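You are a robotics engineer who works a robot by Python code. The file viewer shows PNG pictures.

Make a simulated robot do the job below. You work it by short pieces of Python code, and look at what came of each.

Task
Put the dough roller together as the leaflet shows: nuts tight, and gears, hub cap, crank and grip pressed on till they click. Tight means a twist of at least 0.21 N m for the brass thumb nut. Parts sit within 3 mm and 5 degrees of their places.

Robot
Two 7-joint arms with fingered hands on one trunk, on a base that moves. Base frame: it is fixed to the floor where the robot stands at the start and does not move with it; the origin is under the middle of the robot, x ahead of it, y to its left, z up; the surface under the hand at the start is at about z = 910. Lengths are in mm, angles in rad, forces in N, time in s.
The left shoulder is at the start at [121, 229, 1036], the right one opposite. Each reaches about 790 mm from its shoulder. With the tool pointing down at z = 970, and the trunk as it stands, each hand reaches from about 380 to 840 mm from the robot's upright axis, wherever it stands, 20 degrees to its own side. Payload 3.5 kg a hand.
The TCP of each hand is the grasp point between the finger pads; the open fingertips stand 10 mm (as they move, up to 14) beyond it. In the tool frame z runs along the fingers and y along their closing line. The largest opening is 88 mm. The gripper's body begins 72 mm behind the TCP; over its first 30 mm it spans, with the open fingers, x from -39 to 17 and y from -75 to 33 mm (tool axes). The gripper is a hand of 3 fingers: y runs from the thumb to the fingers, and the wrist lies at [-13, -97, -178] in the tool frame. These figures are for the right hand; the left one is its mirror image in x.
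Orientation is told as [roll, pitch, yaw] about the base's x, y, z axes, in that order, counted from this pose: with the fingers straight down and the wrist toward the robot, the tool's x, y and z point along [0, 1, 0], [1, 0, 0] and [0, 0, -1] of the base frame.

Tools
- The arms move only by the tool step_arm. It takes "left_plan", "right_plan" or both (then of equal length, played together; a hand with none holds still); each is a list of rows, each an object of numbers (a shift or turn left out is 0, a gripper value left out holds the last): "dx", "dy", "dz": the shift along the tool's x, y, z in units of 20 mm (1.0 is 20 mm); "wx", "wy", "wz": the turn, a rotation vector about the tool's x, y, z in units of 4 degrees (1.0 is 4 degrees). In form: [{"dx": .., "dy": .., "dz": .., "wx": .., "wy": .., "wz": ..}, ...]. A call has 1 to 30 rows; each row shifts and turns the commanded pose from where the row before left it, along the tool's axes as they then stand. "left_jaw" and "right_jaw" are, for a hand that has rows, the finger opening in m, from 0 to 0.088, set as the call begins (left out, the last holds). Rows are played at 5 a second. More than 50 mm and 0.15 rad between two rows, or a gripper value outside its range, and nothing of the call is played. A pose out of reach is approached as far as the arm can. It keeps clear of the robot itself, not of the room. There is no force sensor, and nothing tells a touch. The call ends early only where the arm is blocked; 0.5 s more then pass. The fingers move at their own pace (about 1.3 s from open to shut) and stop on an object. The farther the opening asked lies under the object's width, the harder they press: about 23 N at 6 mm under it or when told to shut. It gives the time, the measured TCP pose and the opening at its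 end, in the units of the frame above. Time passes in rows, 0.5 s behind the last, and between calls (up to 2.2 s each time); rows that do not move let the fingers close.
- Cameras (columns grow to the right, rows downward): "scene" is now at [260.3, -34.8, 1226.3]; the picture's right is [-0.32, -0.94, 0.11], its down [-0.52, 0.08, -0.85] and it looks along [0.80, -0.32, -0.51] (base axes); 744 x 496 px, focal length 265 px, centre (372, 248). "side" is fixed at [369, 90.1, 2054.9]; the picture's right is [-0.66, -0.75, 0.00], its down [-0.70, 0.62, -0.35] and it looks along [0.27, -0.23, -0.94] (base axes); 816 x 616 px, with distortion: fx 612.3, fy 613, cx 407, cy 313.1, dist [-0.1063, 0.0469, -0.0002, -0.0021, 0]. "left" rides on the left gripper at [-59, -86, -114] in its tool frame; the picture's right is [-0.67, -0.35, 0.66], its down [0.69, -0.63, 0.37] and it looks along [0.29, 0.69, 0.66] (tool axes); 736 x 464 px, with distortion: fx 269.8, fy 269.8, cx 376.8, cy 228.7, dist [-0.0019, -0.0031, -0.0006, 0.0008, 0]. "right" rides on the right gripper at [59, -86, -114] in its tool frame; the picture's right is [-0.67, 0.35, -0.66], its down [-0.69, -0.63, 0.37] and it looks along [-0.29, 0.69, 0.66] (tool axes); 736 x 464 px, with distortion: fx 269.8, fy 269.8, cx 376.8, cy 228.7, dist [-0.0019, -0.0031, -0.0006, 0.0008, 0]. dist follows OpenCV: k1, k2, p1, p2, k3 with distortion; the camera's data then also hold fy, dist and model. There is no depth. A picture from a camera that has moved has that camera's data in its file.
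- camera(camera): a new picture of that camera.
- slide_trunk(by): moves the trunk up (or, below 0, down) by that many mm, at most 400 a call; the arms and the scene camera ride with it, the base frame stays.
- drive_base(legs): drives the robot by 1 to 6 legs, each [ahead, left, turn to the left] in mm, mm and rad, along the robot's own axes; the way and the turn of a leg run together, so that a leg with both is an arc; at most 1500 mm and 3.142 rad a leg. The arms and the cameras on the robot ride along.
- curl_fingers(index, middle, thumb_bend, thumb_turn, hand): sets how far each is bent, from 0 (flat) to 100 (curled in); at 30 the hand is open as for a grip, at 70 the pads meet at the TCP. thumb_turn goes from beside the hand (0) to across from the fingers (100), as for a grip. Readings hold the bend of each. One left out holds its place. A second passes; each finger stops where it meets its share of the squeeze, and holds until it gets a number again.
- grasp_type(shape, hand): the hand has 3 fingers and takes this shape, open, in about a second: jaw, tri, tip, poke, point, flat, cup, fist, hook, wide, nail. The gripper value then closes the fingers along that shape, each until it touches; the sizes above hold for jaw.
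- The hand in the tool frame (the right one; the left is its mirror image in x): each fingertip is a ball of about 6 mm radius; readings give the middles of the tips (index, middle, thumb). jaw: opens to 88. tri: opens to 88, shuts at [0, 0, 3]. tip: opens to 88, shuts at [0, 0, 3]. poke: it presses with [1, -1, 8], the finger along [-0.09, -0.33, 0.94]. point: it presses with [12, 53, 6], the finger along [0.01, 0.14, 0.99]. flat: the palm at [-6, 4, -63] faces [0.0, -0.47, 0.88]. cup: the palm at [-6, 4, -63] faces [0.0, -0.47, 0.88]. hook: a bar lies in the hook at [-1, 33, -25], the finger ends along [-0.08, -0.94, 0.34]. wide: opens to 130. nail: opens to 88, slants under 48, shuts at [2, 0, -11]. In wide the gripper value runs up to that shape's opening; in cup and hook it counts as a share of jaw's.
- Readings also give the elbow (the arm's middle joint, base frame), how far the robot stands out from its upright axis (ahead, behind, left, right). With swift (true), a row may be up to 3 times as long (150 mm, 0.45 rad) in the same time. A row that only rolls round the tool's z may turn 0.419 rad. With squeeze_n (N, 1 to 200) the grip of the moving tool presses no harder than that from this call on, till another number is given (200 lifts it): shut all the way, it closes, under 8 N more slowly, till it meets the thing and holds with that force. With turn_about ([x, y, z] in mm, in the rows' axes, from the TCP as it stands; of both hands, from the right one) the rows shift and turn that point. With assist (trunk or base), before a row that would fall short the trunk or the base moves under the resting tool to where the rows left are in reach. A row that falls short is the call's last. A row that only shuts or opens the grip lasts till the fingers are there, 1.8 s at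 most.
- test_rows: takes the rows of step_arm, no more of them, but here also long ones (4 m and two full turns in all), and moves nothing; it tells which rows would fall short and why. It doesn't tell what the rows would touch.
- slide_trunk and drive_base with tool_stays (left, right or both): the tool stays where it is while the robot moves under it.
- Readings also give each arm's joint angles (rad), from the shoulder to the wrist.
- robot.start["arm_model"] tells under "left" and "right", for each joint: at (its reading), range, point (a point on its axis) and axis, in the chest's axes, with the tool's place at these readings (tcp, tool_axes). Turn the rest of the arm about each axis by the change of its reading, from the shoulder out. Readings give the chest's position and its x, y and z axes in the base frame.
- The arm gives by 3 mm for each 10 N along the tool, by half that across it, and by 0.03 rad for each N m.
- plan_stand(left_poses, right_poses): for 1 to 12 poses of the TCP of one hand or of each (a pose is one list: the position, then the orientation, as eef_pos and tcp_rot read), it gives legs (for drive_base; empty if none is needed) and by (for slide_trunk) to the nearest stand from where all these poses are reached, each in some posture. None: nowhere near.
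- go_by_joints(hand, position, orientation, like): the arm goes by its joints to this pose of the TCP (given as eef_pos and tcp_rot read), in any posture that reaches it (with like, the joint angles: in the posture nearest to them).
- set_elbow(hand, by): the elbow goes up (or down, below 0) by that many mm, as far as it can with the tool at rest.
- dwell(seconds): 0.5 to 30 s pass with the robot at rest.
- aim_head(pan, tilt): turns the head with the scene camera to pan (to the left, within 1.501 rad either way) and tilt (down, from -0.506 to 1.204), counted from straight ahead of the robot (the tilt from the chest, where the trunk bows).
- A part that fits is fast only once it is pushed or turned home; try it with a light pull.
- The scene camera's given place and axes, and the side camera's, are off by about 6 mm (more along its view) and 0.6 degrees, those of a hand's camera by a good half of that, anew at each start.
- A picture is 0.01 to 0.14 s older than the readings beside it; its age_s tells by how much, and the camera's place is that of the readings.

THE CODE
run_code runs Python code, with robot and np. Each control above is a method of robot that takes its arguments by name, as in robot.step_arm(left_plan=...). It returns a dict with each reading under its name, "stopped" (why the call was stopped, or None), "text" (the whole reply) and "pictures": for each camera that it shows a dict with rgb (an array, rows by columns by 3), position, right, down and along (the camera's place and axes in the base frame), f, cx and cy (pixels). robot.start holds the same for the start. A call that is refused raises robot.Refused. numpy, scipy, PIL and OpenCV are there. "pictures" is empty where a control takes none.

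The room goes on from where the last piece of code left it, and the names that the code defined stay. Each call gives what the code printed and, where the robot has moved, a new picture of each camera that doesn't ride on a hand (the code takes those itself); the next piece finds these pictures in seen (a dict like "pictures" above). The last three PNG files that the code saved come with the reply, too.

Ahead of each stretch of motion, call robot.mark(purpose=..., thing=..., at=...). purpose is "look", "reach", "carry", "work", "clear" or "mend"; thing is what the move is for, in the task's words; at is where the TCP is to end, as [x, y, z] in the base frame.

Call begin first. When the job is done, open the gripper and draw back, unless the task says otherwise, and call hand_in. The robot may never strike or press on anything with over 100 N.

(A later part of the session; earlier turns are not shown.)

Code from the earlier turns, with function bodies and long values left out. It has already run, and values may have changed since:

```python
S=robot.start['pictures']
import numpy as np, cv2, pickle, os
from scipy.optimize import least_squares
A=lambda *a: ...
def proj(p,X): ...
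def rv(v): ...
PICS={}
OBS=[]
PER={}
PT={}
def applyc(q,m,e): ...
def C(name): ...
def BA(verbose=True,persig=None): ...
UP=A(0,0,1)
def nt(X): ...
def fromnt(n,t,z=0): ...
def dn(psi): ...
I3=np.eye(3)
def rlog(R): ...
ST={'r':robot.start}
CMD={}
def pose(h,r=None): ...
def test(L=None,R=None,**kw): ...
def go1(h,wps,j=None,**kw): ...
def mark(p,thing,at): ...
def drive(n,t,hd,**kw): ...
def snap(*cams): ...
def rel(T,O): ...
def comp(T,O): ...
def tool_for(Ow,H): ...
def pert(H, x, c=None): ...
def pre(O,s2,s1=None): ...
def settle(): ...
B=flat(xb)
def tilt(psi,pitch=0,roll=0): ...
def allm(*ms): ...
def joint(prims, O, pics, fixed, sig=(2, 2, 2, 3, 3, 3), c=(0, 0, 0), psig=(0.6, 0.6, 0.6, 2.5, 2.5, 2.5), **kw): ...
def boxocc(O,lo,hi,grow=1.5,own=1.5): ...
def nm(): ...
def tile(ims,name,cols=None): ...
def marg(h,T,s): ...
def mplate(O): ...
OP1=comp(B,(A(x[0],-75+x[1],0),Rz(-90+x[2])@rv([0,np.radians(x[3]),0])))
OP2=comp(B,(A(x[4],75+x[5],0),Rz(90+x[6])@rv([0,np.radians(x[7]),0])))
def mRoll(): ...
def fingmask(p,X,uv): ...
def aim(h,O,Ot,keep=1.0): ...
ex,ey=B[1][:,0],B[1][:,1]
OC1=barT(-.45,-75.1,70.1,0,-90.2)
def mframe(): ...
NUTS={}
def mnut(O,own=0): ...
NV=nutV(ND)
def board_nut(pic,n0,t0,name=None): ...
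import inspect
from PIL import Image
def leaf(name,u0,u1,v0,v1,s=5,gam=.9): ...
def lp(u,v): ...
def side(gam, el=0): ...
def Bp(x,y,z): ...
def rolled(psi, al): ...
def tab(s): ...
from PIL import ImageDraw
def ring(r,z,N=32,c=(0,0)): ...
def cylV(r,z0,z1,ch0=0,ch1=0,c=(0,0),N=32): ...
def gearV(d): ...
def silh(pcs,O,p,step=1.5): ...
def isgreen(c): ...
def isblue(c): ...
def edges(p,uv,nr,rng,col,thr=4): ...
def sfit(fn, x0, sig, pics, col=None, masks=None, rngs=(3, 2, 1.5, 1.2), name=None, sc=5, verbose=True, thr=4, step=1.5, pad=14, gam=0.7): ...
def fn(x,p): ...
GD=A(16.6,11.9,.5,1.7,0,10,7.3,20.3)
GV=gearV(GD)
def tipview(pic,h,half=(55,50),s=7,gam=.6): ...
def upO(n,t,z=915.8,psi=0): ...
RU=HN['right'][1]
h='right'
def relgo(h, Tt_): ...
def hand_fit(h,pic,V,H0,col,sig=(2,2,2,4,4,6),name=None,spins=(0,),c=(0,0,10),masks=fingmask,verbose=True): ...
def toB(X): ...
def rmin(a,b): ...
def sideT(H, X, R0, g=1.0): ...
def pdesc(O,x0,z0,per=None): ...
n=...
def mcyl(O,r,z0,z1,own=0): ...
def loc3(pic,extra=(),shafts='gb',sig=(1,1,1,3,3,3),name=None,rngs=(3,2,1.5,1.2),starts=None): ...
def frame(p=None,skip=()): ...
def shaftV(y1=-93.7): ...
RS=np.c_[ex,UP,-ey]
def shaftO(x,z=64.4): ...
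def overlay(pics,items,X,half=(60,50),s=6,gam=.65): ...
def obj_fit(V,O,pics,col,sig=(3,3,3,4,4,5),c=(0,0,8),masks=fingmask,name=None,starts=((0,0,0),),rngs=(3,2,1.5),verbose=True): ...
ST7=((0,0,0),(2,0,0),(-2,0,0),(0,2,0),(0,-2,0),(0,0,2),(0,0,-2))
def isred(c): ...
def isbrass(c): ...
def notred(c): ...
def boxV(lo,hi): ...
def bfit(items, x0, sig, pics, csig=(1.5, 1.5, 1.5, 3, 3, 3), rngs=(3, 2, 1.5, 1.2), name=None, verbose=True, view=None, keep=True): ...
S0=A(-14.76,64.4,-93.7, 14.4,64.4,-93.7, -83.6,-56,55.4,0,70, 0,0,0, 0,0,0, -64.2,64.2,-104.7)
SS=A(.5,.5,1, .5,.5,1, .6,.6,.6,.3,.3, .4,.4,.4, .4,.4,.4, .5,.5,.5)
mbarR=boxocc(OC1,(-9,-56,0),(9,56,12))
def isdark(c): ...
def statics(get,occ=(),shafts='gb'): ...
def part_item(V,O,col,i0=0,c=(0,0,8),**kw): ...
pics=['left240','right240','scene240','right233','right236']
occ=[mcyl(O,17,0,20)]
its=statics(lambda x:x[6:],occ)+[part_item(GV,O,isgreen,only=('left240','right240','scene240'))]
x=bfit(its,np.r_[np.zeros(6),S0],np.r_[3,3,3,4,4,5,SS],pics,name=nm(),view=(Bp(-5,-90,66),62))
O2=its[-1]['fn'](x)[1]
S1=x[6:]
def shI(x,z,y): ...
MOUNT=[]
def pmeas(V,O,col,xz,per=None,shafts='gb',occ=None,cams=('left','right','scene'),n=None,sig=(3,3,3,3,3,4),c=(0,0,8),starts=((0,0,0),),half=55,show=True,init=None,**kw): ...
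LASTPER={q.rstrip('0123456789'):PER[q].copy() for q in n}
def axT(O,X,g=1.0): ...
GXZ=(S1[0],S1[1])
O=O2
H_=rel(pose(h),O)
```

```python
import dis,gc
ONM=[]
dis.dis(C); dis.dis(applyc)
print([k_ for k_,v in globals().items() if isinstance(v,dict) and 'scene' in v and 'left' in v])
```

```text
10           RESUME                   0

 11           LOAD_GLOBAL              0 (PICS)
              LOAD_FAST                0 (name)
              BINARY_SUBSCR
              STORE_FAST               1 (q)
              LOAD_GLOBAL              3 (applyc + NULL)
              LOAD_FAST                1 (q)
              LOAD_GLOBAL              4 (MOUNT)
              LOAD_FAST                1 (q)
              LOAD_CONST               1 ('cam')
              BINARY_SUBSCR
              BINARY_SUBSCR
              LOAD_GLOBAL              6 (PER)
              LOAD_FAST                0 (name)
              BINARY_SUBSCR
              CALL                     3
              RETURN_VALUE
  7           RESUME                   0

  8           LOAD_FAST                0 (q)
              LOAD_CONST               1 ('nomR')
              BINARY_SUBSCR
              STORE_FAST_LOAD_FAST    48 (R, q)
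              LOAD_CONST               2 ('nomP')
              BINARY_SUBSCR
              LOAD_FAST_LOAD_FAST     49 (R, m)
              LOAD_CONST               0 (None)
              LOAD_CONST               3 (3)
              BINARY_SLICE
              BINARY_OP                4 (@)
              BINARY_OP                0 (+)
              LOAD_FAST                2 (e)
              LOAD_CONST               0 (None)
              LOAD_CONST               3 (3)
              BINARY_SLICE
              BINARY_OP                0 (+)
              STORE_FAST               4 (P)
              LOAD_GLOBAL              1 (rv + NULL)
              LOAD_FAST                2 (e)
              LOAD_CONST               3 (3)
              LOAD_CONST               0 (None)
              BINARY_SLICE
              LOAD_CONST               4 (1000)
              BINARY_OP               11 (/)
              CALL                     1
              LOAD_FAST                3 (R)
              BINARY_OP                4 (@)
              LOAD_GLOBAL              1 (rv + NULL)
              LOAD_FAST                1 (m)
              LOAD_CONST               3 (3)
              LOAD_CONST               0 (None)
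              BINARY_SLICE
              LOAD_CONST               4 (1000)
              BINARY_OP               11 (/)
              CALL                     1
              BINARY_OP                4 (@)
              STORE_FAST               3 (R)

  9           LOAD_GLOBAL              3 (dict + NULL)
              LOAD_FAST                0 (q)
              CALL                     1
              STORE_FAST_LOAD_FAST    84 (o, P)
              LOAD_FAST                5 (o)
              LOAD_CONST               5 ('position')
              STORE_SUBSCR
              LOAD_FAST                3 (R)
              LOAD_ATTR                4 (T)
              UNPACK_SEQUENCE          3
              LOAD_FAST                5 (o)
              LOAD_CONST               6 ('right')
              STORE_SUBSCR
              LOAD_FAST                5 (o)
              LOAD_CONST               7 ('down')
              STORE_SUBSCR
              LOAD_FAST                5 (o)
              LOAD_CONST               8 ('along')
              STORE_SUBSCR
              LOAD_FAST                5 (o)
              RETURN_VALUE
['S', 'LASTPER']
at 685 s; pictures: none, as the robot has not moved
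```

```python
ids={id(v) for v in PICS.values()}; found=[]
for o in gc.get_objects():
    if isinstance(o,dict):
        try:
            if 'nomR' in o and 'name' in o and id(o) not in ids: found.append(o)
            elif 'scene' in o and 'left' in o and 'right' in o and isinstance(o['left'],np.ndarray): print('dict',{k_:np.round(v,2).tolist() for k_,v in o.items()})
        except Exception as e: pass
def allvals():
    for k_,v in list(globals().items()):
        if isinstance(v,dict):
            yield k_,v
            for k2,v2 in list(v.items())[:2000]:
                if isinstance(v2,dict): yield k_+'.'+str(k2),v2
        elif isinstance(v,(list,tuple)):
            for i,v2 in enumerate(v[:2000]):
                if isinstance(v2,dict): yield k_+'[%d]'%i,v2
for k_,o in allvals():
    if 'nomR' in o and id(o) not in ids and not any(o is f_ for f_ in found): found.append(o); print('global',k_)
def unmount(o,e):
    R=np.c_[o['right'],o['down'],o['along']]; return np.r_[o['nomR'].T@(o['position']-o['nomP']-e[:3]),rlog(o['nomR'].T@rv(-e[3:]/1000)@R)*1000]
for o in found: print(o['name'],'per now',PER[o['name']].round(2),'\n   m(e=0)',unmount(o,np.zeros(6)).round(2),'m(e=per)',unmount(o,PER[o['name']]).round(2))
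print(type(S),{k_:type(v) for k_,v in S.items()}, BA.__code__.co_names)
```

```text
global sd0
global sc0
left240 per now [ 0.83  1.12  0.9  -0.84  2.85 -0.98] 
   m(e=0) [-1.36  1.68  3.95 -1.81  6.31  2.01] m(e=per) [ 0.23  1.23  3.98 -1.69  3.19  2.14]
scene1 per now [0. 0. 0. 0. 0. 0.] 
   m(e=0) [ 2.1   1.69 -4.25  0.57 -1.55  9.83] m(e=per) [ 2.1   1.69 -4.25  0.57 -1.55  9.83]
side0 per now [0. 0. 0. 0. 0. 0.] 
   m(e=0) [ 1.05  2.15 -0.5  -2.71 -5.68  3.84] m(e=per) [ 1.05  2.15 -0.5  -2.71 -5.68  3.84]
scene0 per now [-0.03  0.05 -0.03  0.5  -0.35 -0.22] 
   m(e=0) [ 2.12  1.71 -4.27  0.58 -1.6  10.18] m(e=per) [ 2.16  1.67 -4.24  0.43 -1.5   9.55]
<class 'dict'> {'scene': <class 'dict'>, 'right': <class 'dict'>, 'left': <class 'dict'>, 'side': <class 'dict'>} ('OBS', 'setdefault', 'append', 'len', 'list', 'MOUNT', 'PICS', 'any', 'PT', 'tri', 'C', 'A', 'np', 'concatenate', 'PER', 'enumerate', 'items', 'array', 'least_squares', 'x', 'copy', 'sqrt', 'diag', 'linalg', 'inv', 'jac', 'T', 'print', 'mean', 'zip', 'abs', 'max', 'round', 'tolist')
at 685 s; pictures: none, as the robot has not moved
```

```python
MOUNT={'left':unmount(found[0],np.zeros(6)),'scene':A(2.1,1.69,-4.25,.57,-1.55,9.83),'side':A(1.05,2.15,-.5,-2.71,-5.68,3.84),'right':np.zeros(6)}
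print(type(OBS),len(OBS)); print(list(OBS.items())[:2] if isinstance(OBS,dict) else OBS[:3]); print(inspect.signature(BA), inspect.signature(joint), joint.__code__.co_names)
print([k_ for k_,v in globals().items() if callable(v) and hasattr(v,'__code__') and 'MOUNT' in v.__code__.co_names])
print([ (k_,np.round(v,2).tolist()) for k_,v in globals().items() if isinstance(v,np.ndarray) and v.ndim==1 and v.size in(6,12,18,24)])
```

```text
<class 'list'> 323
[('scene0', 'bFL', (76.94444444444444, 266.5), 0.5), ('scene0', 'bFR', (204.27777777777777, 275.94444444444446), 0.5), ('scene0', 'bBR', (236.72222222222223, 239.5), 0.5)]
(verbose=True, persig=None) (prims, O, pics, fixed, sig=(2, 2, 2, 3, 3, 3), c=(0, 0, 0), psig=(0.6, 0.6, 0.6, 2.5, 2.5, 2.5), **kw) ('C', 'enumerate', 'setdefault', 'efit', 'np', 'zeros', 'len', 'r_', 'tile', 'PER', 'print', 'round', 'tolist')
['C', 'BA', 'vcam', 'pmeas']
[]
at 685 s; pictures: none, as the robot has not moved
```

```python
def remount(cam):
    ob=[o for o in OBS if PICS[o[0]]['cam']==cam and o[1] in PT]
    def res(m): return np.concatenate([(proj(applyc(PICS[o[0]],m,PER[o[0]]),np.array([PT[o[1]]]))[0]-o[2])/o[3] for o in ob]+[m/(A(3,3,4,6,6,6))])
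    so=least_squares(res,np.zeros(6),loss='soft_l1'); print(cam,len(ob),sorted({o[0] for o in ob}),so.x.round(2),'rms',np.sqrt((so.fun**2).mean()).round(2)); return so.x
RM={c_:remount(c_) for c_ in('left','right','scene','side')}
print(MOUNT)
MOUNT['right']=RM['right']
for q,n0,t0,V_,col_,ph_ in(('right237',616.76,-103.56,GV,isgreen,5.3),):
    sfit(lambda x,p:(V_,upO(*x)),[n0,t0,915.1,ph_],[4,4,.01,5],[q],col_,fingmask,rngs=(3,2,1.5,1.2))
print(board_nut('right188',639.74,-397.56),'was [639.74 -397.56 916.26 13.23]')
```

```text
left 76 ['left0', 'left2', 'left3', 'left9'] [-1.38  1.69  3.97 -1.79  6.39  2.  ] rms 0.6
right 81 ['right0', 'right2', 'right3', 'right9'] [ 0.37 -3.24  0.05 -2.87  2.35 -4.12] rms 0.6
scene 107 ['scene0', 'scene2', 'scene9'] [ 0.67  2.62 -3.81 -0.7  -3.05  9.61] rms 0.54
side 58 ['side0'] [-1.63  2.69 -3.03 -2.28 -5.62  2.04] rms 0.47
{'left': array([-1.36,  1.68,  3.95, -1.81,  6.31,  2.01]), 'scene': array([ 2.1 ,  1.69, -4.25,  0.57, -1.55,  9.83]), 'side': array([ 1.05,  2.15, -0.5 , -2.71, -5.68,  3.84]), 'right': array([0., 0., 0., 0., 0., 0.])}
fit [ 616.76 -103.56  915.1     5.3 ] sd [0.08 0.06 0.01 0.25] right237 80/108 0.35 score 63
fit [ 639.74 -397.55  916.28   13.4 ] sd [0.16 0.18 0.34 1.69]  right188 59/59 0.16
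[ 639.74 -397.55  916.28   13.4 ] was [639.74 -397.56 916.26 13.23]
at 685 s; pictures: none, as the robot has not moved
```

```python
MOUNT.update(RM); MOUNT_SAVE={k_:v.copy() for k_,v in MOUNT.items()}
ON=[]   # parts already on the machine
def pmeas(V,O,col,xz,per=None,shafts='gb',occ=None,cams=('left','right','scene'),n=None,sig=(3,3,3,3,3,4),c=(0,0,8),starts=((0,0,0),),half=55,show=True,**kw):
    if n is None:
        n=snap(*cams)
        for q in n:
            k_=q.rstrip('0123456789'); PER[q]=LASTPER.get(k_,np.zeros(6)).copy()*(1 if k_!='right' else .7)
    occ=[mcyl(O,17,0,20)] if occ is None else occ
    st_=lambda:statics(lambda x:S1,occ+[m['occ'] for m in ON],shafts)+[dict(m,mask=allm(*occ,*[o['occ'] for o in ON if o is not m],mbarR,mnut(NUTS['FR']))) for m in ON]
    bfit(st_(),[0.],[1.],n,rngs=(5,3,2),verbose=False)
    best=None
    for d in starts:
        x=sfit(lambda x,p:(V,comp(O,pert((np.zeros(3),I3),x,A(*c)))),np.r_[d,np.zeros(6-len(d))],sig,n,col,allm(fingmask,*([kw['mask']] if 'mask' in kw else [])),rngs=(4,2.5,1.5),verbose=False)
        if best is None or sfit.score>best[0]: best=(sfit.score,x)
    its=st_()+[part_item(V,O,col,c=c,**kw)]
    x=bfit(its,best[1],sig,n,rngs=(1.5,1.2),name=nm() if show else None,view=(O[0]+O[1]@A(*c),half),verbose=show); O=its[-1]['fn'](x)[1]
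    for q in n: LASTPER[q.rstrip('0123456789')]=PER[q].copy()
    H=rel(pose('right'),O); print(pdesc(O,*xz,per),' in hand',H[0].round(1),np.degrees(-H[1][:2,2]).round(1)); return O,n
print(ST['r']['right_fingertips'])
O,n=pmeas(GV,comp(pose(h),H_),isgreen,GXZ,30,starts=ST7[:5],n=['left241','right241','scene241'])
```

```text
[[6.8, 7.9, 2.7], [-7.9, 9.6, 2.8], [0.4, -10.4, 2.2]]
fit [-0.95 -0.11 -0.8   1.16  0.63  0.11] 
 sd [0.12 0.07 0.07 0.28 0.34 0.33] score 596
   left241 [ 0.8  0.9  1.3 -0.2  3.7 -1.1] 33/43 25/38 22/103 48/76 43/48 4/67 18/18 29/99 105/132
   right241 [-0.2 -1.2 -2.4  1.   0.3 -1.8] 0/0 31/39 75/101 47/66 31/46 28/40 17/31 10/52 77/99
   scene241 [-0.3 -0.   0.2  0.8  0.6 -0.4] 19/40 18/21 16/18 23/24 19/20 18/43 44/51
off x 0.70 z -0.22  y -95.5  lean x -0.4 z -1.6  phase 14.9  in hand [-2.2 -1.1 22.5] [ 3.  -2.5]
at 685 s; pictures: v171.png
```

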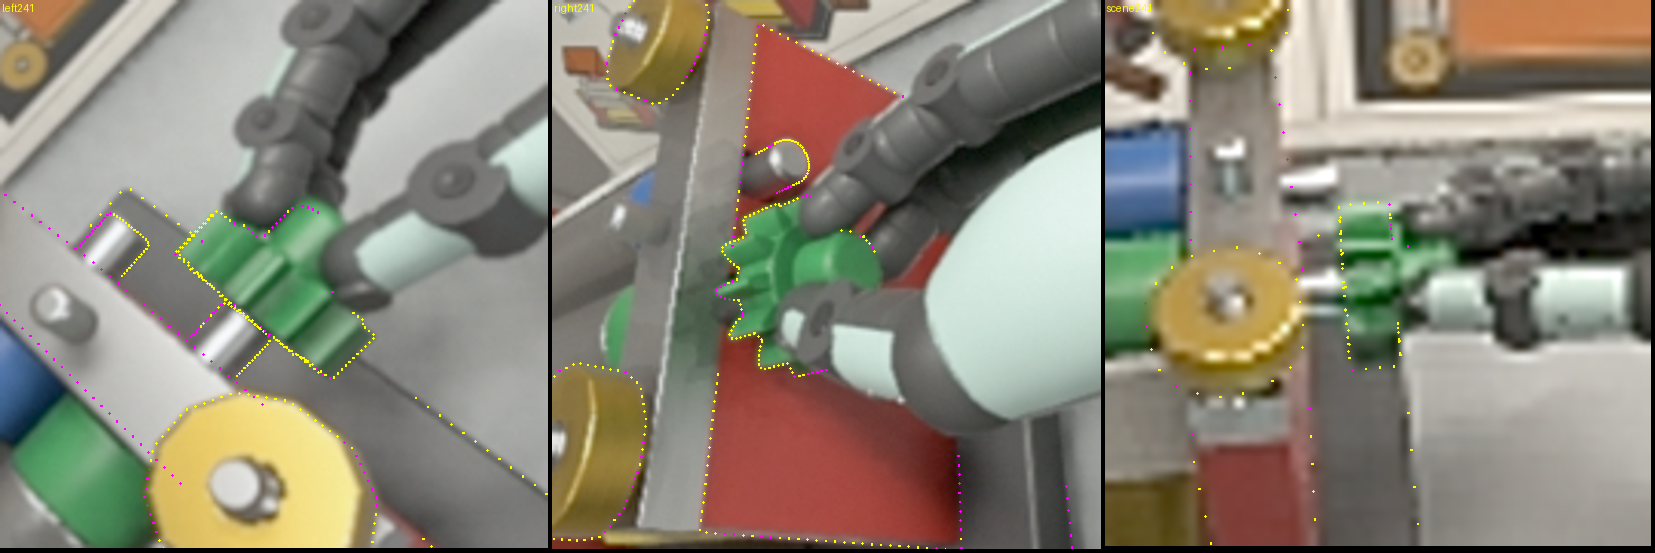

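```python
mark('work','green gear',Bp(GXZ[0],-106,GXZ[1]))
def errB(h='right'): return (B[1].T@(pose(h)[0]-CMD[h][0])).round(1)
H_=rel(pose(h),O); T=aim(h,O,axT(O,Bp(GXZ[0],-95.2,GXZ[1]),.7),.9); print('err before',errB())
go1(h,[T,(T[0]+ey*5,T[1])],v=2,blend=0.5); print(errB(),ST['r']['right_fingertips'])
O,n=pmeas(GV,comp(pose(h),H_),isgreen,GXZ,30,starts=((0,0,0),(0,0,2),(0,0,4)),shafts='b')
```

```text
err before [ 3.4  1.9 -2.2]
r t686 nt [653.7 333.4 991.2] psi 0.0 z [-0.03  1.   -0.06] err [ 2.6  3.  -1.6] rot [ 0.11 -0.01  0.05] w 9.1 q [ 1.5  1.2 -1.8  2.2  2.4  0.6  0.7] el [ 510.  -86. 1182.]
[ 2.8  2.8 -1.6] [[6.8, 7.9, 2.7], [-7.9, 9.6, 2.8], [0.4, -10.4, 2.2]]
['left242', 'right242', 'scene242']
fit [ 0.63 -0.69  0.67  1.05 -0.39 -0.68] 
 sd [0.14 0.08 0.07 0.25 0.28 0.41] score 532
   left242 [ 0.6  1.1  0.8 -0.9  1.2 -1.3] 24/38 14/103 44/76 45/48 4/67 18/18 27/98 128/156
   right242 [-0.7 -0.7 -1.9  1.2  0.3 -3. ] 25/33 58/95 45/68 31/47 29/41 21/32 7/54 44/87
   scene242 [-0.1  0.2 -0.   0.9  0.7  0.1] 19/38 20/21 17/18 24/24 19/20 15/42 37/51
off x -0.14 z -0.42  y -89.7  lean x -1.3 z -1.0  phase 14.5  in hand [-3.  -0.7 21.9] [ 3.8 -1.8]
at 686 s; pictures: scene, side, v172.png
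```

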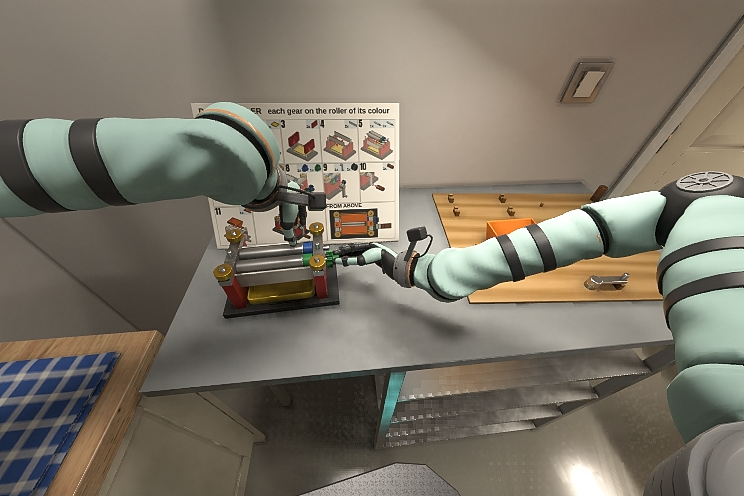

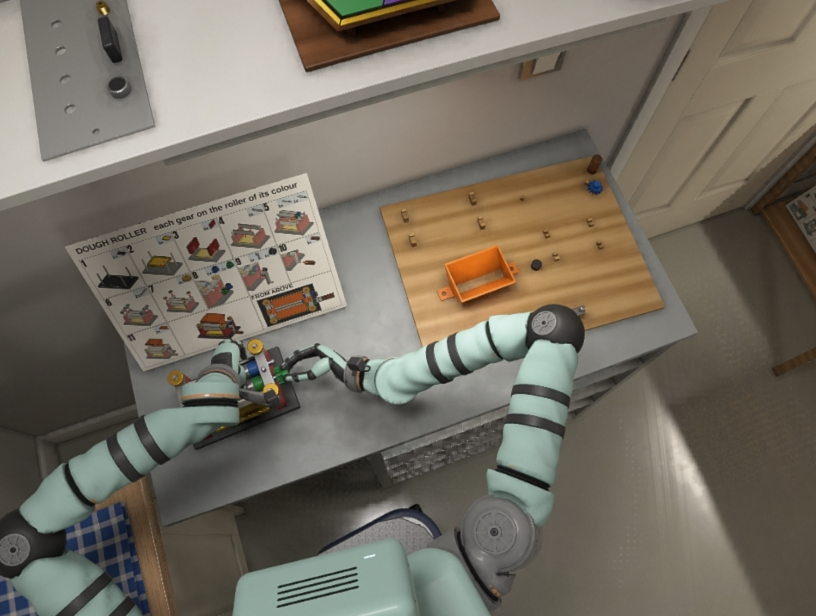

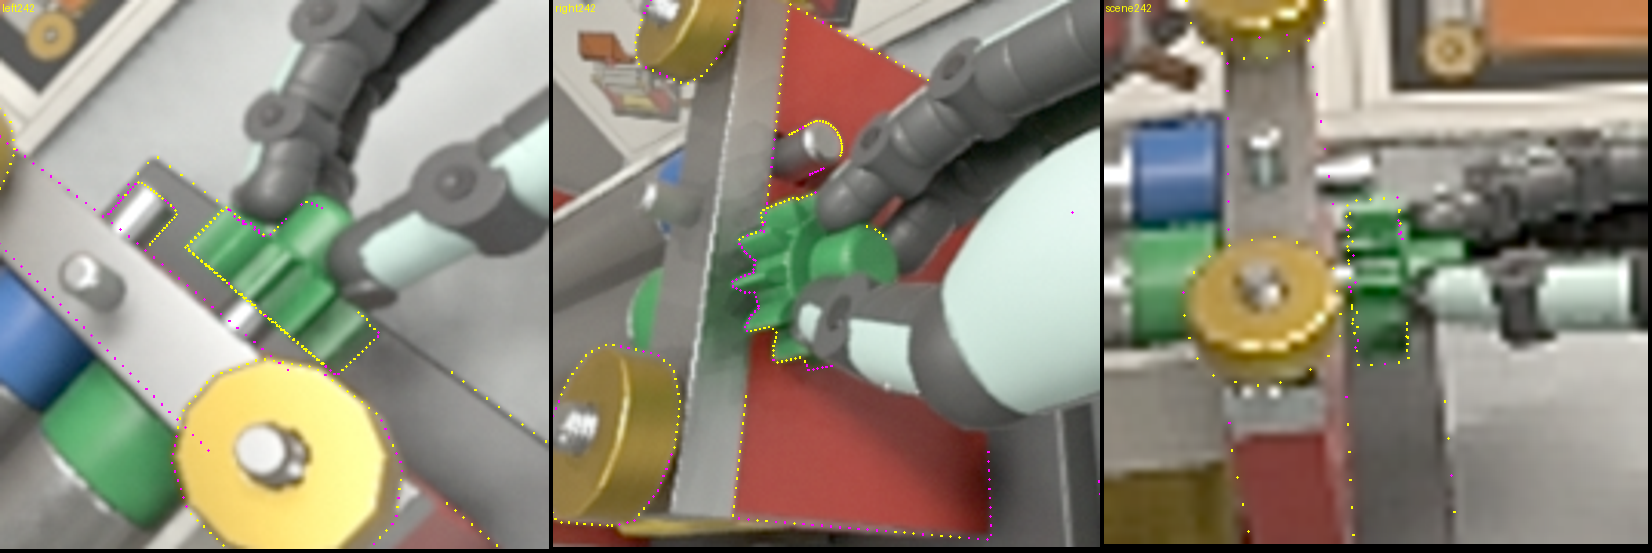

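```python
def push(d,v=2,sq=None,j=None):
    P,R=CMD['right']; go1('right',[(P+ey*d,R)],j,v=v,sq=sq,quiet=True); print('push',d,'cmd y %.1f tcp y %.1f'%(toB(CMD['right'][0])[1],toB(pose('right')[0])[1]),'err',errB(),ST['r']['right_fingertips'],ST['r']['right_gripper_width'])
push(6)
O,n=pmeas(GV,(O[0]+ey*3,O[1]),isgreen,GXZ,30,starts=((0,0,0),(0,0,2),(0,0,-2)),shafts='b')
```

```text
push 6 cmd y -108.3 tcp y -107.8 err [ 2.   0.5 -2. ] [[6.8, 7.9, 2.7], [-7.9, 9.6, 2.8], [0.4, -10.4, 2.2]] 9.5
['left243', 'right243', 'scene243']
fit [-0.2   0.08 -0.98 -0.94  1.06  0.51] 
 sd [0.16 0.08 0.08 0.31 0.29 0.48] score 516
   left243 [ 0.7  0.4 -0.  -1.1  2.9 -0.7] 27/38 22/103 48/76 47/48 4/67 19/19 28/99 99/168
   right243 [-1.2 -1.4 -1.5  2.2  0.4 -2.6] 21/40 51/95 50/69 35/48 29/42 22/32 7/55 33/81
   scene243 [ 0.1  0.4 -0.1  0.9  0.5  0.4] 19/37 21/21 17/18 24/24 20/20 15/42 47/53
off x -0.40 z -0.18  y -85.7  lean x 0.1 z -1.1  phase 15.1  in hand [-2.2 -0.4 22.2] [ 3.2 -3.1]
at 687 s; pictures: scene, side, v173.png
```

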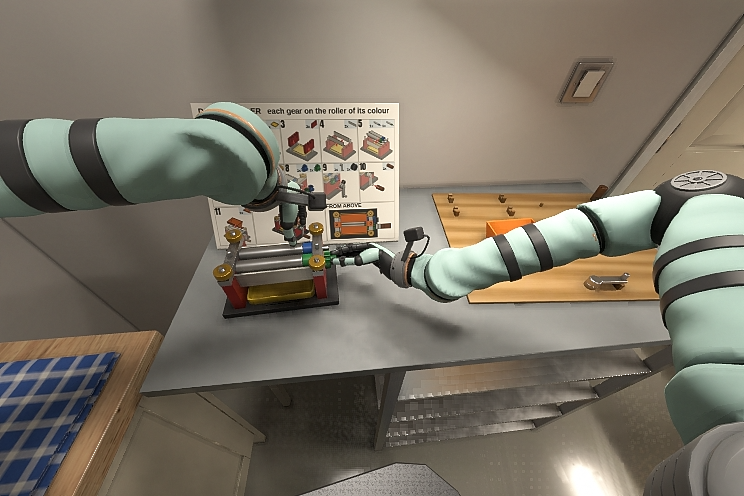

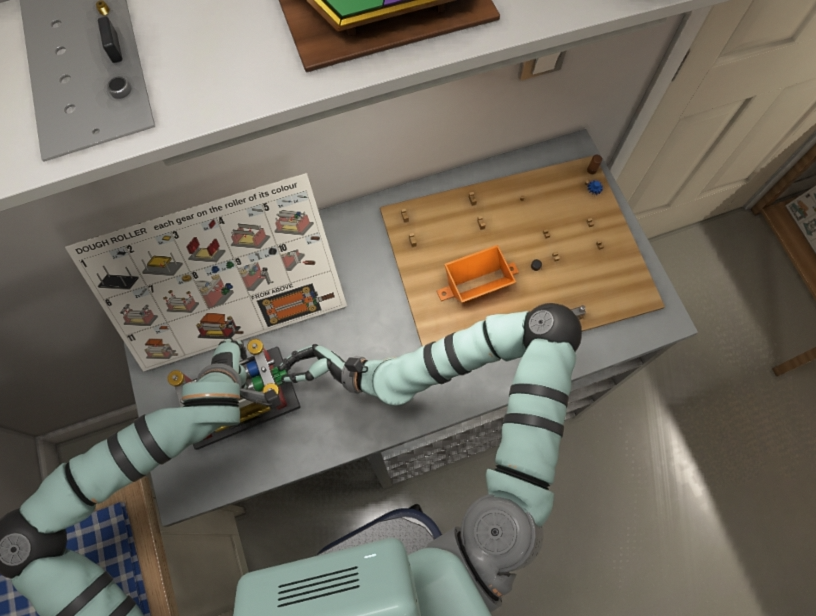

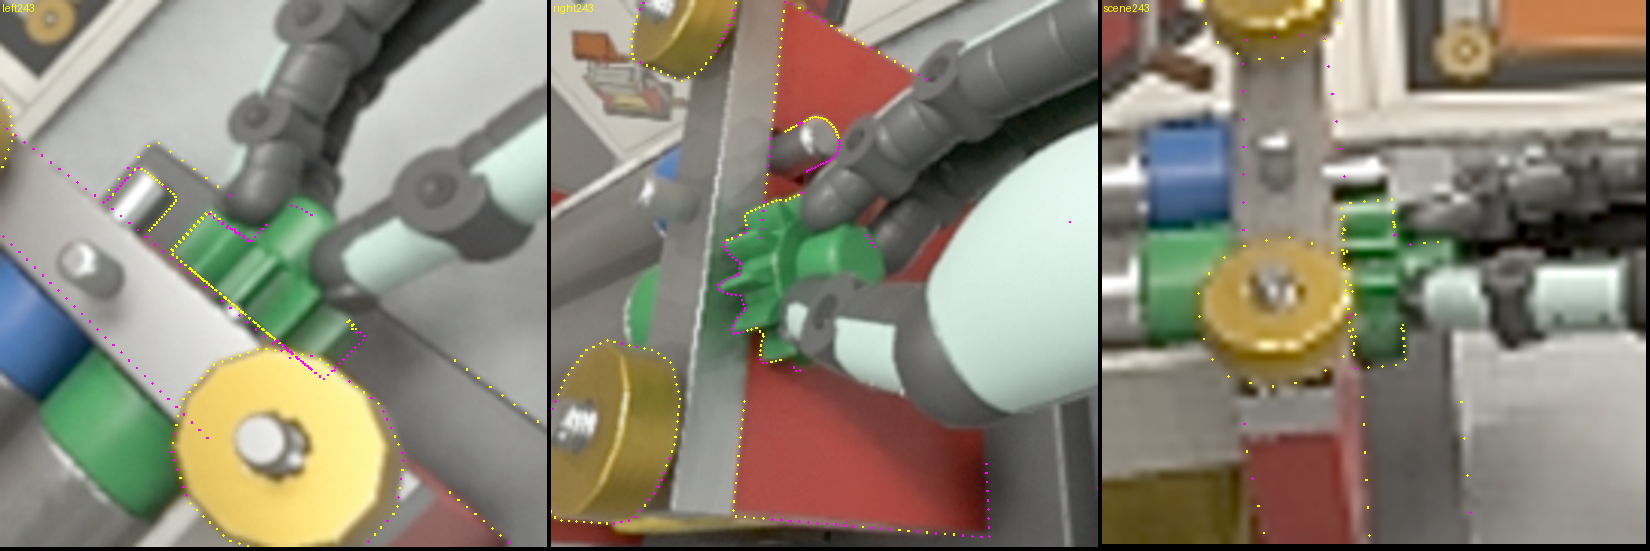

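```python
push(7)
O,n=pmeas(GV,(O[0]+ey*.5,O[1]),isgreen,GXZ,30,starts=((0,0,0),(0,0,1.5),(0,0,-1.5)),shafts='b',mask=mnut(NUTS['FR']))
```

```text
push 7 cmd y -101.3 tcp y -106.1 err [ 1.7 -4.8 -0.5] [[6.8, 7.9, 2.7], [-7.2, 9.5, 3.3], [-0.9, -10.8, 1.8]] 10.2
['left244', 'right244', 'scene244']
fit [ 0.24  0.1  -0.23  0.71  0.29 -0.16] 
 sd [0.18 0.1  0.09 0.36 0.35 0.67] score 479
   left244 [-0.6  0.5 -0.1 -0.6  2.8 -0.3] 28/39 24/90 46/76 43/48 4/67 17/19 29/98 71/119
   right244 [-1.2 -1.3 -2.7  0.6  0.2 -1. ] 21/39 60/94 48/69 32/48 25/42 21/32 10/53 29/77
   scene244 [ 0.1  0.3 -0.2  1.1  0.7  0.3] 18/37 19/21 17/18 24/24 18/20 19/44 24/33
off x -0.12 z -0.17  y -85.0  lean x -0.2 z -1.8  phase 14.9  in hand [-3.3  0.8 21.3] [ 4.2 -3.1]
at 689 s; pictures: scene, side, v174.png
```

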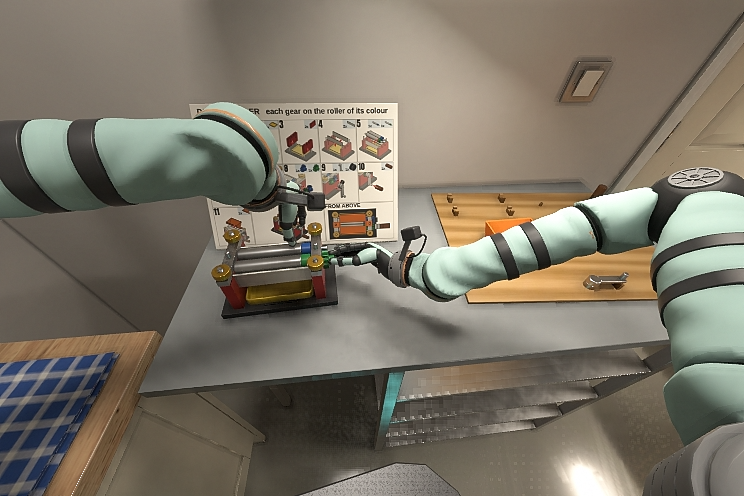

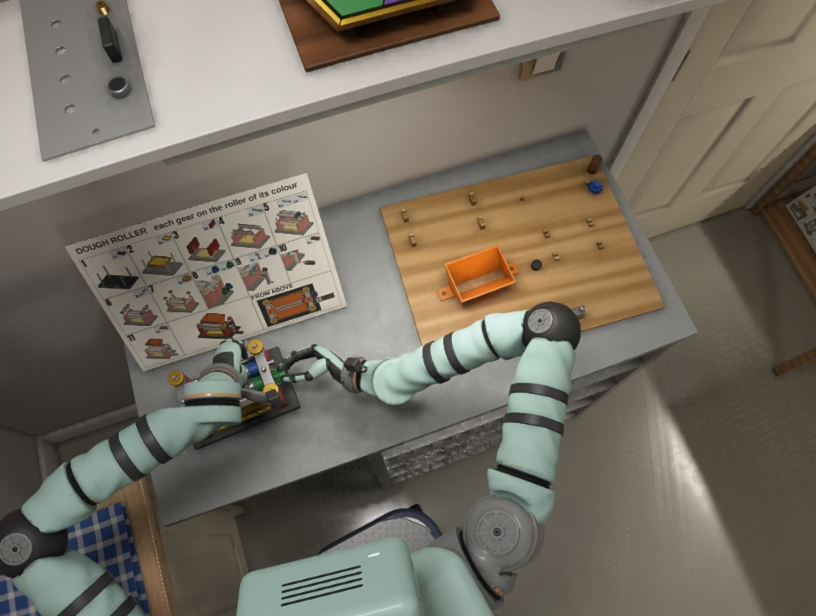

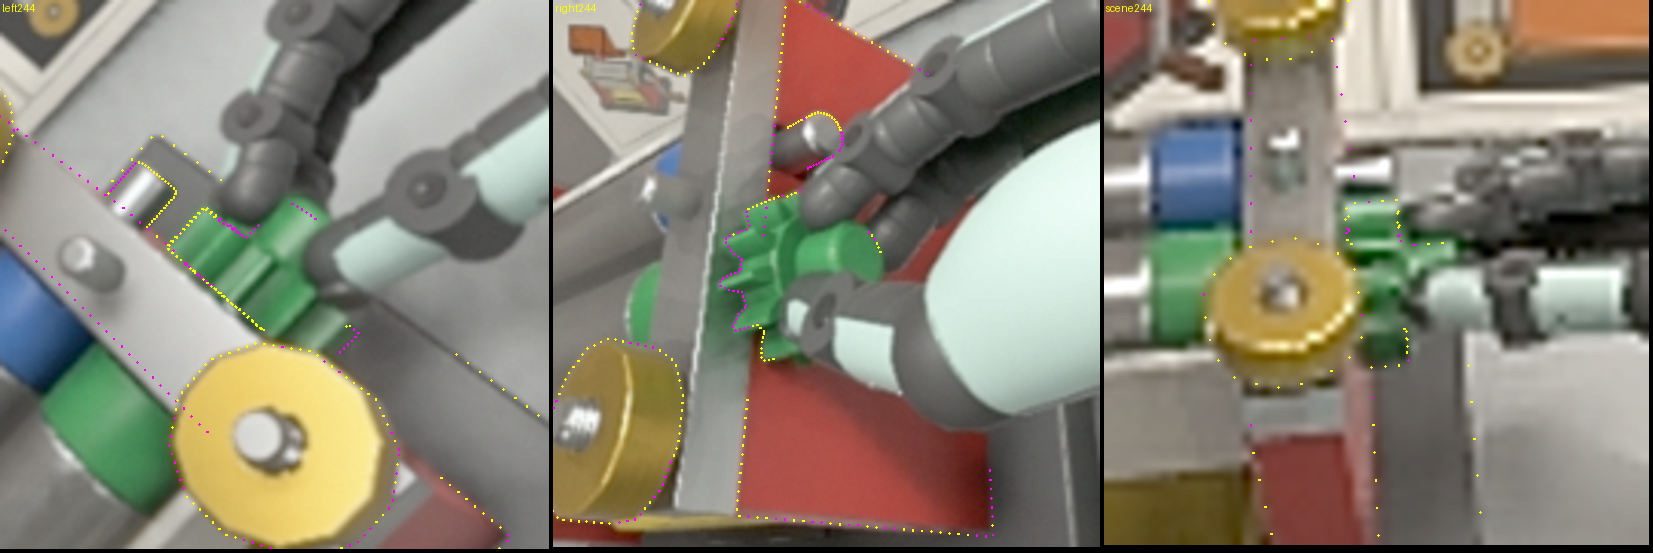

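```python
push(-11.7,v=3)
O,n=pmeas(GV,(O[0]-ey*1.5,O[1]),isgreen,GXZ,30,starts=((0,0,0),(0,0,2),(0,0,-1.5)),shafts='b',mask=mnut(NUTS['FR']))
```

```text
push -11.7 cmd y -113.0 tcp y -108.2 err [ 1.   4.7 -0.8] [[6.8, 7.9, 2.7], [-7.0, 10.9, 3.2], [-0.2, -10.3, 1.6]] 8.3
['left245', 'right245', 'scene245']
fit [-0.33  0.11 -0.91 -1.34 -0.43 -0.66] 
 sd [0.15 0.08 0.08 0.32 0.3  0.47] score 491
   left245 [ 0.2 -0.5  0.4 -0.7  2.7 -0.5] 24/37 21/102 45/76 45/48 6/68 20/22 28/100 85/128
   right245 [-0.7 -1.4 -2.4  1.2  0.5 -4.4] 20/40 62/94 45/68 35/48 28/42 23/32 7/55 40/84
   scene245 [-0.1  0.2  0.1  0.4  0.7  0.3] 19/37 21/21 18/18 24/24 19/20 18/43 23/32
off x -0.37 z -0.01  y -85.6  lean x 0.5 z -0.6  phase 14.2  in hand [-2.5  1.  22.9] [ 3.1 -2.9]
at 690 s; pictures: scene, side, v175.png
```

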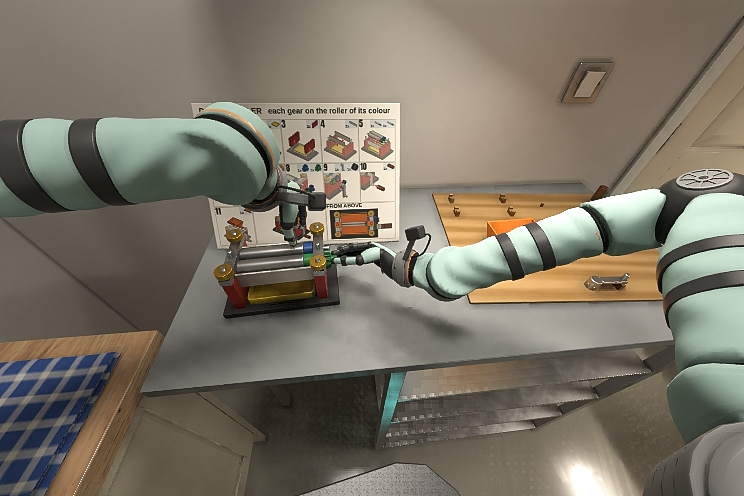

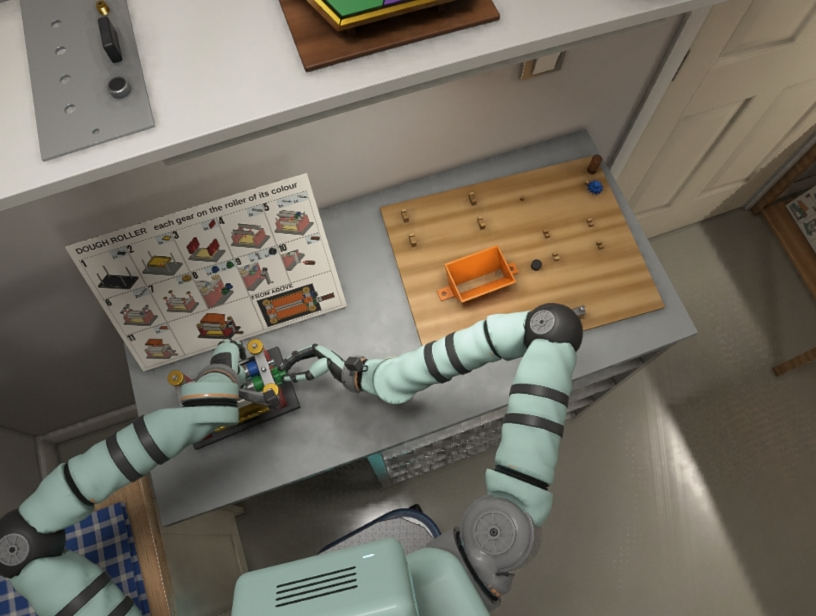

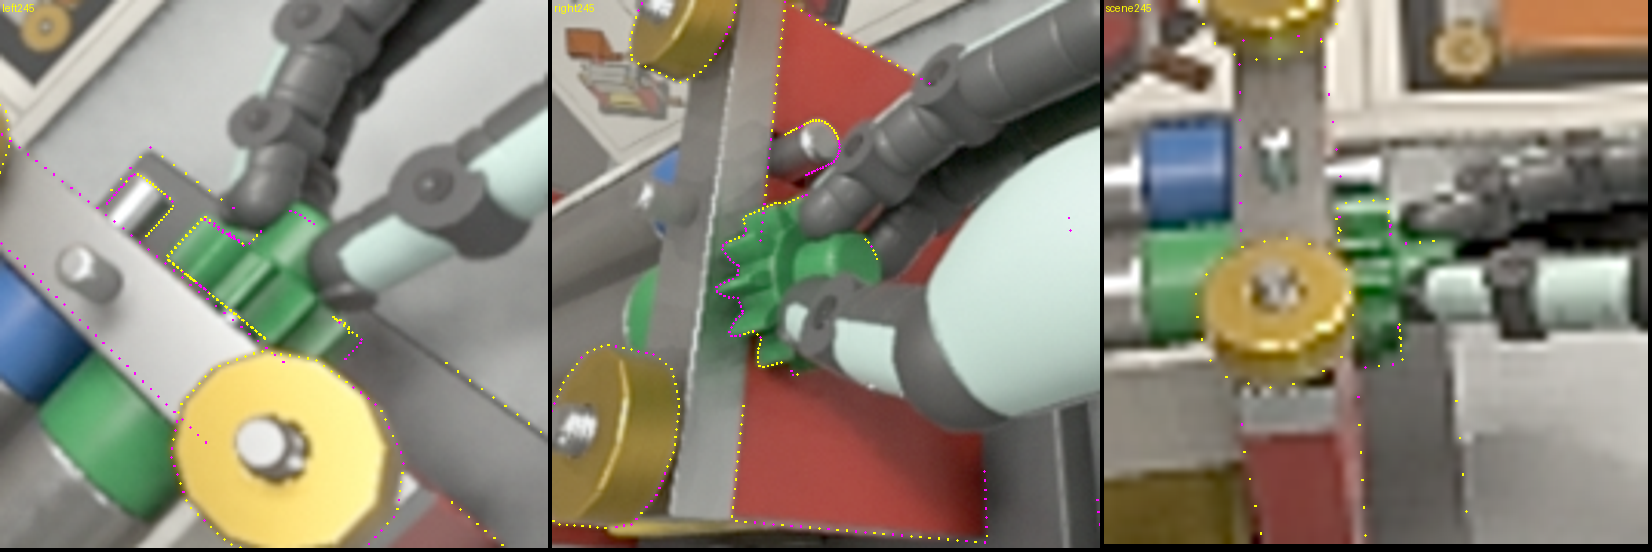

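```python
OG=O
P,R=CMD[h]; mark('clear','green gear',P-ey*40)
go1(h,[(P+ey*3,R)],30,hold=2,quiet=True)
go1(h,[(P-ey*35,R)],v=12)
OG,n=pmeas(GV,OG,isgreen,GXZ,30,shafts='b',mask=mnut(NUTS['FR']),starts=((0,0,0),(0,0,0,0,0,8),(0,0,0,0,0,-8))[:1])
def tab(s):
    f=lambda T,h='right':float(marg(h,T,s))
    a=[f((Bp(-14.5,-105,64.4),side(g,e))) for g,e in((0,10),(25,0),(80,0))]+[f((Bp(-14.5,-150,9.4),side(0,30)))]
    b=[f((fromnt(846,-401,935),dn(-25))),f((fromnt(718,-201,930),dn(0))),f((fromnt(597,-184,935),rolled(-4,10))),f((fromnt(891,-417,950),rolled(15,30))),f((fromnt(891,-417,990),rolled(15,30)))]
    c=[f((fromnt(660,400,1056),tilt(-5,0)),'left')]
    print(s,'press',a,'pick',b,'view',c)
for s in [(175,80,-5),(175,60,-5),(170,40,-5),(180,40,-8),(160,30,-3),(150,20,0),(170,20,-8),(185,60,-8)]: tab(s)
```

```text
r t693 nt [653.7 299.2 991.1] psi 0.2 z [-0.03  1.   -0.06] err [ 0.9  2.4 -1.7] rot [-0.31  0.05  0.42] w 30.3 q [ 1.5  1.3 -1.7  2.2  2.3  0.5  0.8] el [ 484. -113. 1182.]
['left246', 'right246', 'scene246']
fit [ 0.01  0.05  0.18  0.1  -0.19  0.02] 
 sd [0.13 0.07 0.08 0.27 0.34 0.32] score 559
   left246 [-0.5  0.2  0.1 -0.1  2.2 -0.7] 22/38 22/89 48/76 44/48 4/67 19/20 30/99 128/167
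   right246 [-1.7  0.3 -0.6  1.   0.4 -3.3] 23/35 75/90 41/59 28/42 25/38 19/30 4/46 76/121
   scene246 [-0.   0.3 -0.1  1.1  0.9  0.2] 20/37 21/21 18/18 24/24 19/20 18/42 35/40
off x -0.29 z 0.01  y -85.8  lean x 0.3 z -0.5  phase 14.3  in hand [ 0.2 -1.  59.9] [ 3.2 -2.9]
(175, 80, -5) press [0.45, 0.37, 0.48, 0.56] pick [0.69, 0.67, 0.15, 0.16, 0.28] view [0.34]
(175, 60, -5) press [0.38, 0.36, 0.48, 0.55] pick [0.78, 0.66, 0.16, 0.45, 0.49] view [0.37]
(170, 40, -5) press [0.32, 0.3, 0.4, 0.49] pick [0.8, 0.67, 0.18, 0.48, 0.52] view [0.42]
(180, 40, -8) press [0.26, 0.25, 0.34, 0.43] pick [0.78, 0.68, 0.19, 0.45, 0.49] view [0.35]
(160, 30, -3) press [0.32, 0.31, 0.4, 0.49] pick [0.81, 0.68, 0.19, 0.5, 0.53] view [0.5]
(150, 20, 0) press [0.34, 0.33, 0.42, 0.52] pick [0.85, 0.67, 0.19, 0.57, 0.6] view [0.6]
(170, 20, -8) press [0.19, 0.19, 0.21, 0.36] pick [0.74, 0.73, 0.24, 0.32, 0.39] view [0.43]
(185, 60, -8) press [0.33, 0.31, 0.43, 0.49] pick [0.76, 0.67, 0.17, 0.41, 0.46] view [0.3]
at 693 s; pictures: scene, side, v176.png
```

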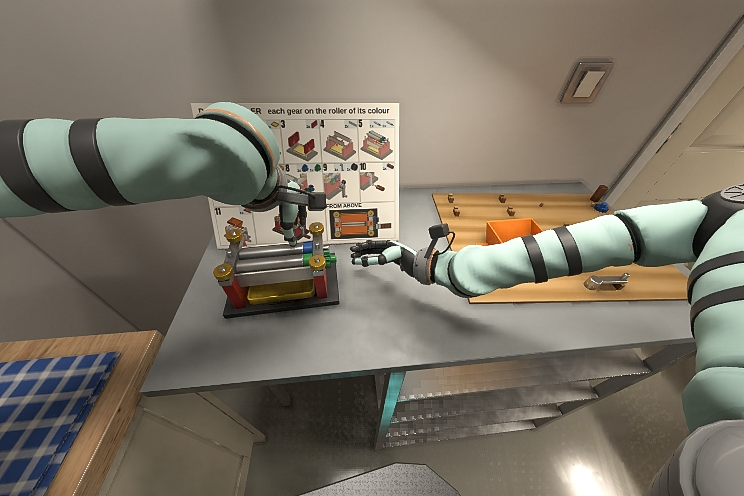

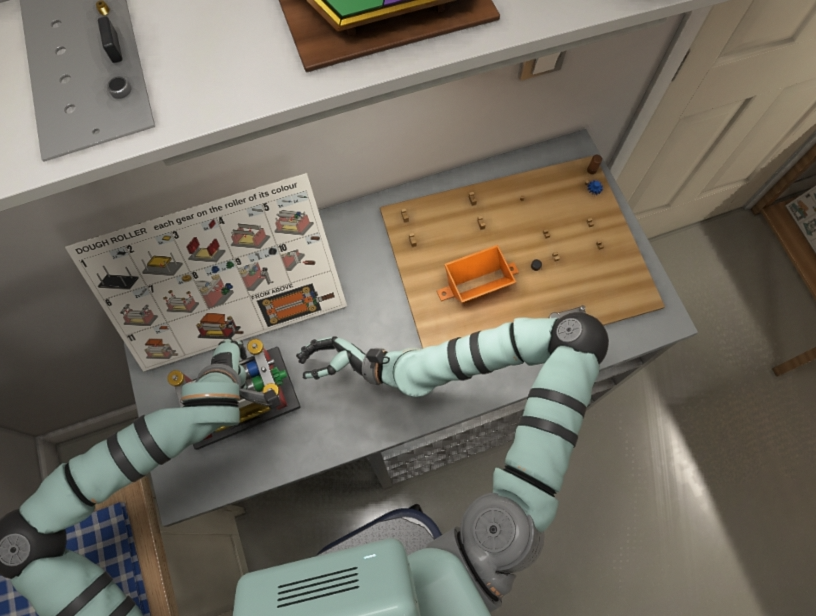

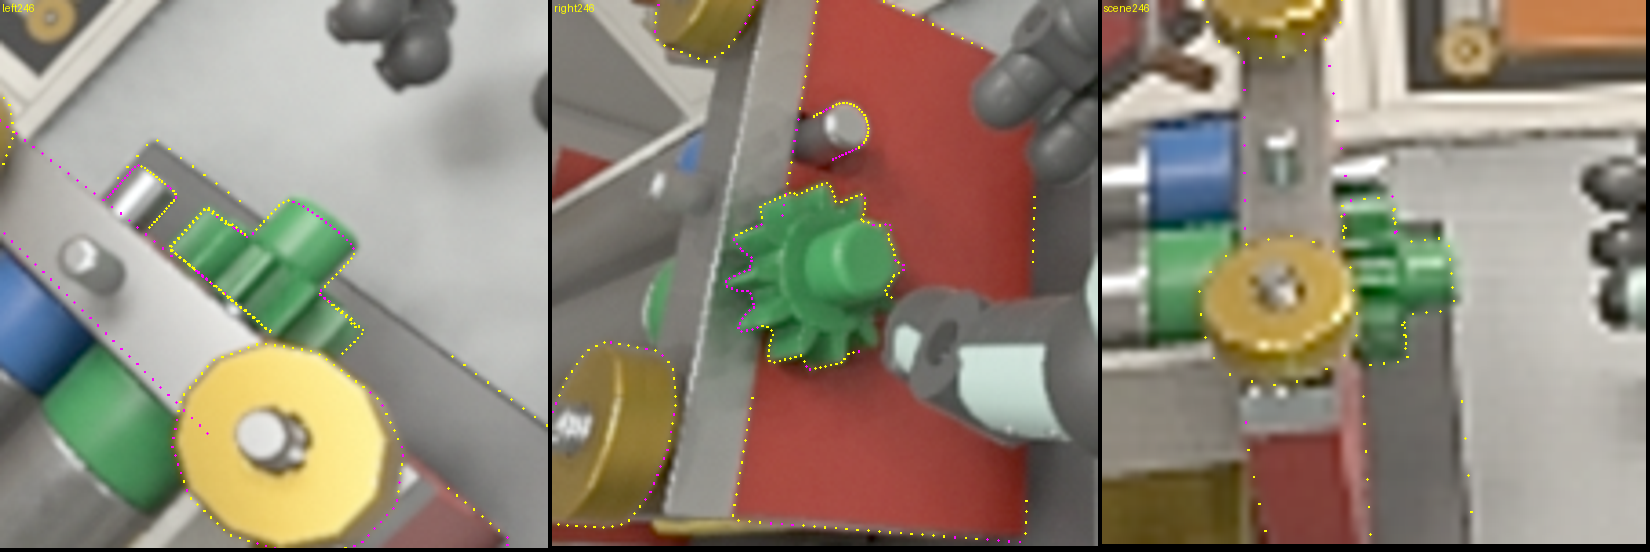

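```python
x=sfit(lambda x,p:(gearV(x[:8]),comp(OG,pert((np.zeros(3),I3),x[8:]))),np.r_[GD[:7],22,np.zeros(6)],np.r_[.3,.3,.1,.2,0,.5,.5,1,.3,.3,.3,.5,.5,1],n,isgreen,allm(fingmask,mnut(NUTS['FR'])),rngs=(2,1.5,1.2))
GD=x[:8].copy(); GV=gearV(GD); OG=comp(OG,pert((np.zeros(3),I3),x[8:])); print(pdesc(OG,*GXZ,30))
s2=(165,50,-3)
HG=(A(-0.6,0.0,21.8),RU)
Tg=tool_for(upO(846,-401,915.8,-28),HG); hov=(Tg[0]+UP*32,Tg[1])
hi=pre((fromnt(828,-396,1012),hov[1]),s2); print(nt(hi[0]))
P,R=CMD[h]
W=[(P-ey*50+UP*35,R@rv(rlog(R.T@hi[1])*.2)),(fromnt(760,110,1035),R@rv(rlog(R.T@hi[1])*.7)),hi]
t_=test(R=W); print(t_[:60]); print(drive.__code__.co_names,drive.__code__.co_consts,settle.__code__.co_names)
```

```text
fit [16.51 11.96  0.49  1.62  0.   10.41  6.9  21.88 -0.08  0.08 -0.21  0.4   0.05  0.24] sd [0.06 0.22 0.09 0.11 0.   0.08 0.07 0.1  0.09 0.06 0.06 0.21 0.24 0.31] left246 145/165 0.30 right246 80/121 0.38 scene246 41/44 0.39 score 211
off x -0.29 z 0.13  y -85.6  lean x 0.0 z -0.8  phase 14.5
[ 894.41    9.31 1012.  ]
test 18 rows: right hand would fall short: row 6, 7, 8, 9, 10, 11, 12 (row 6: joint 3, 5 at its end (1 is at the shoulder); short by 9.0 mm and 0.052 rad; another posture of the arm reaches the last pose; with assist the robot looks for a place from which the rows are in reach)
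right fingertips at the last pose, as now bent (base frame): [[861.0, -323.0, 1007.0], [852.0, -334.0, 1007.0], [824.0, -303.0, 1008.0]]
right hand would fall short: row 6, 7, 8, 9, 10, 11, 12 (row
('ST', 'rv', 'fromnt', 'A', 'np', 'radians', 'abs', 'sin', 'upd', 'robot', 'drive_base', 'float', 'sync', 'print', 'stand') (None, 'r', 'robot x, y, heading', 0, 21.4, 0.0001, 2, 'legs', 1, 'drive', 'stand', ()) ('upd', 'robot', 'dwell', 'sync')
at 693 s; pictures: scene, side
```

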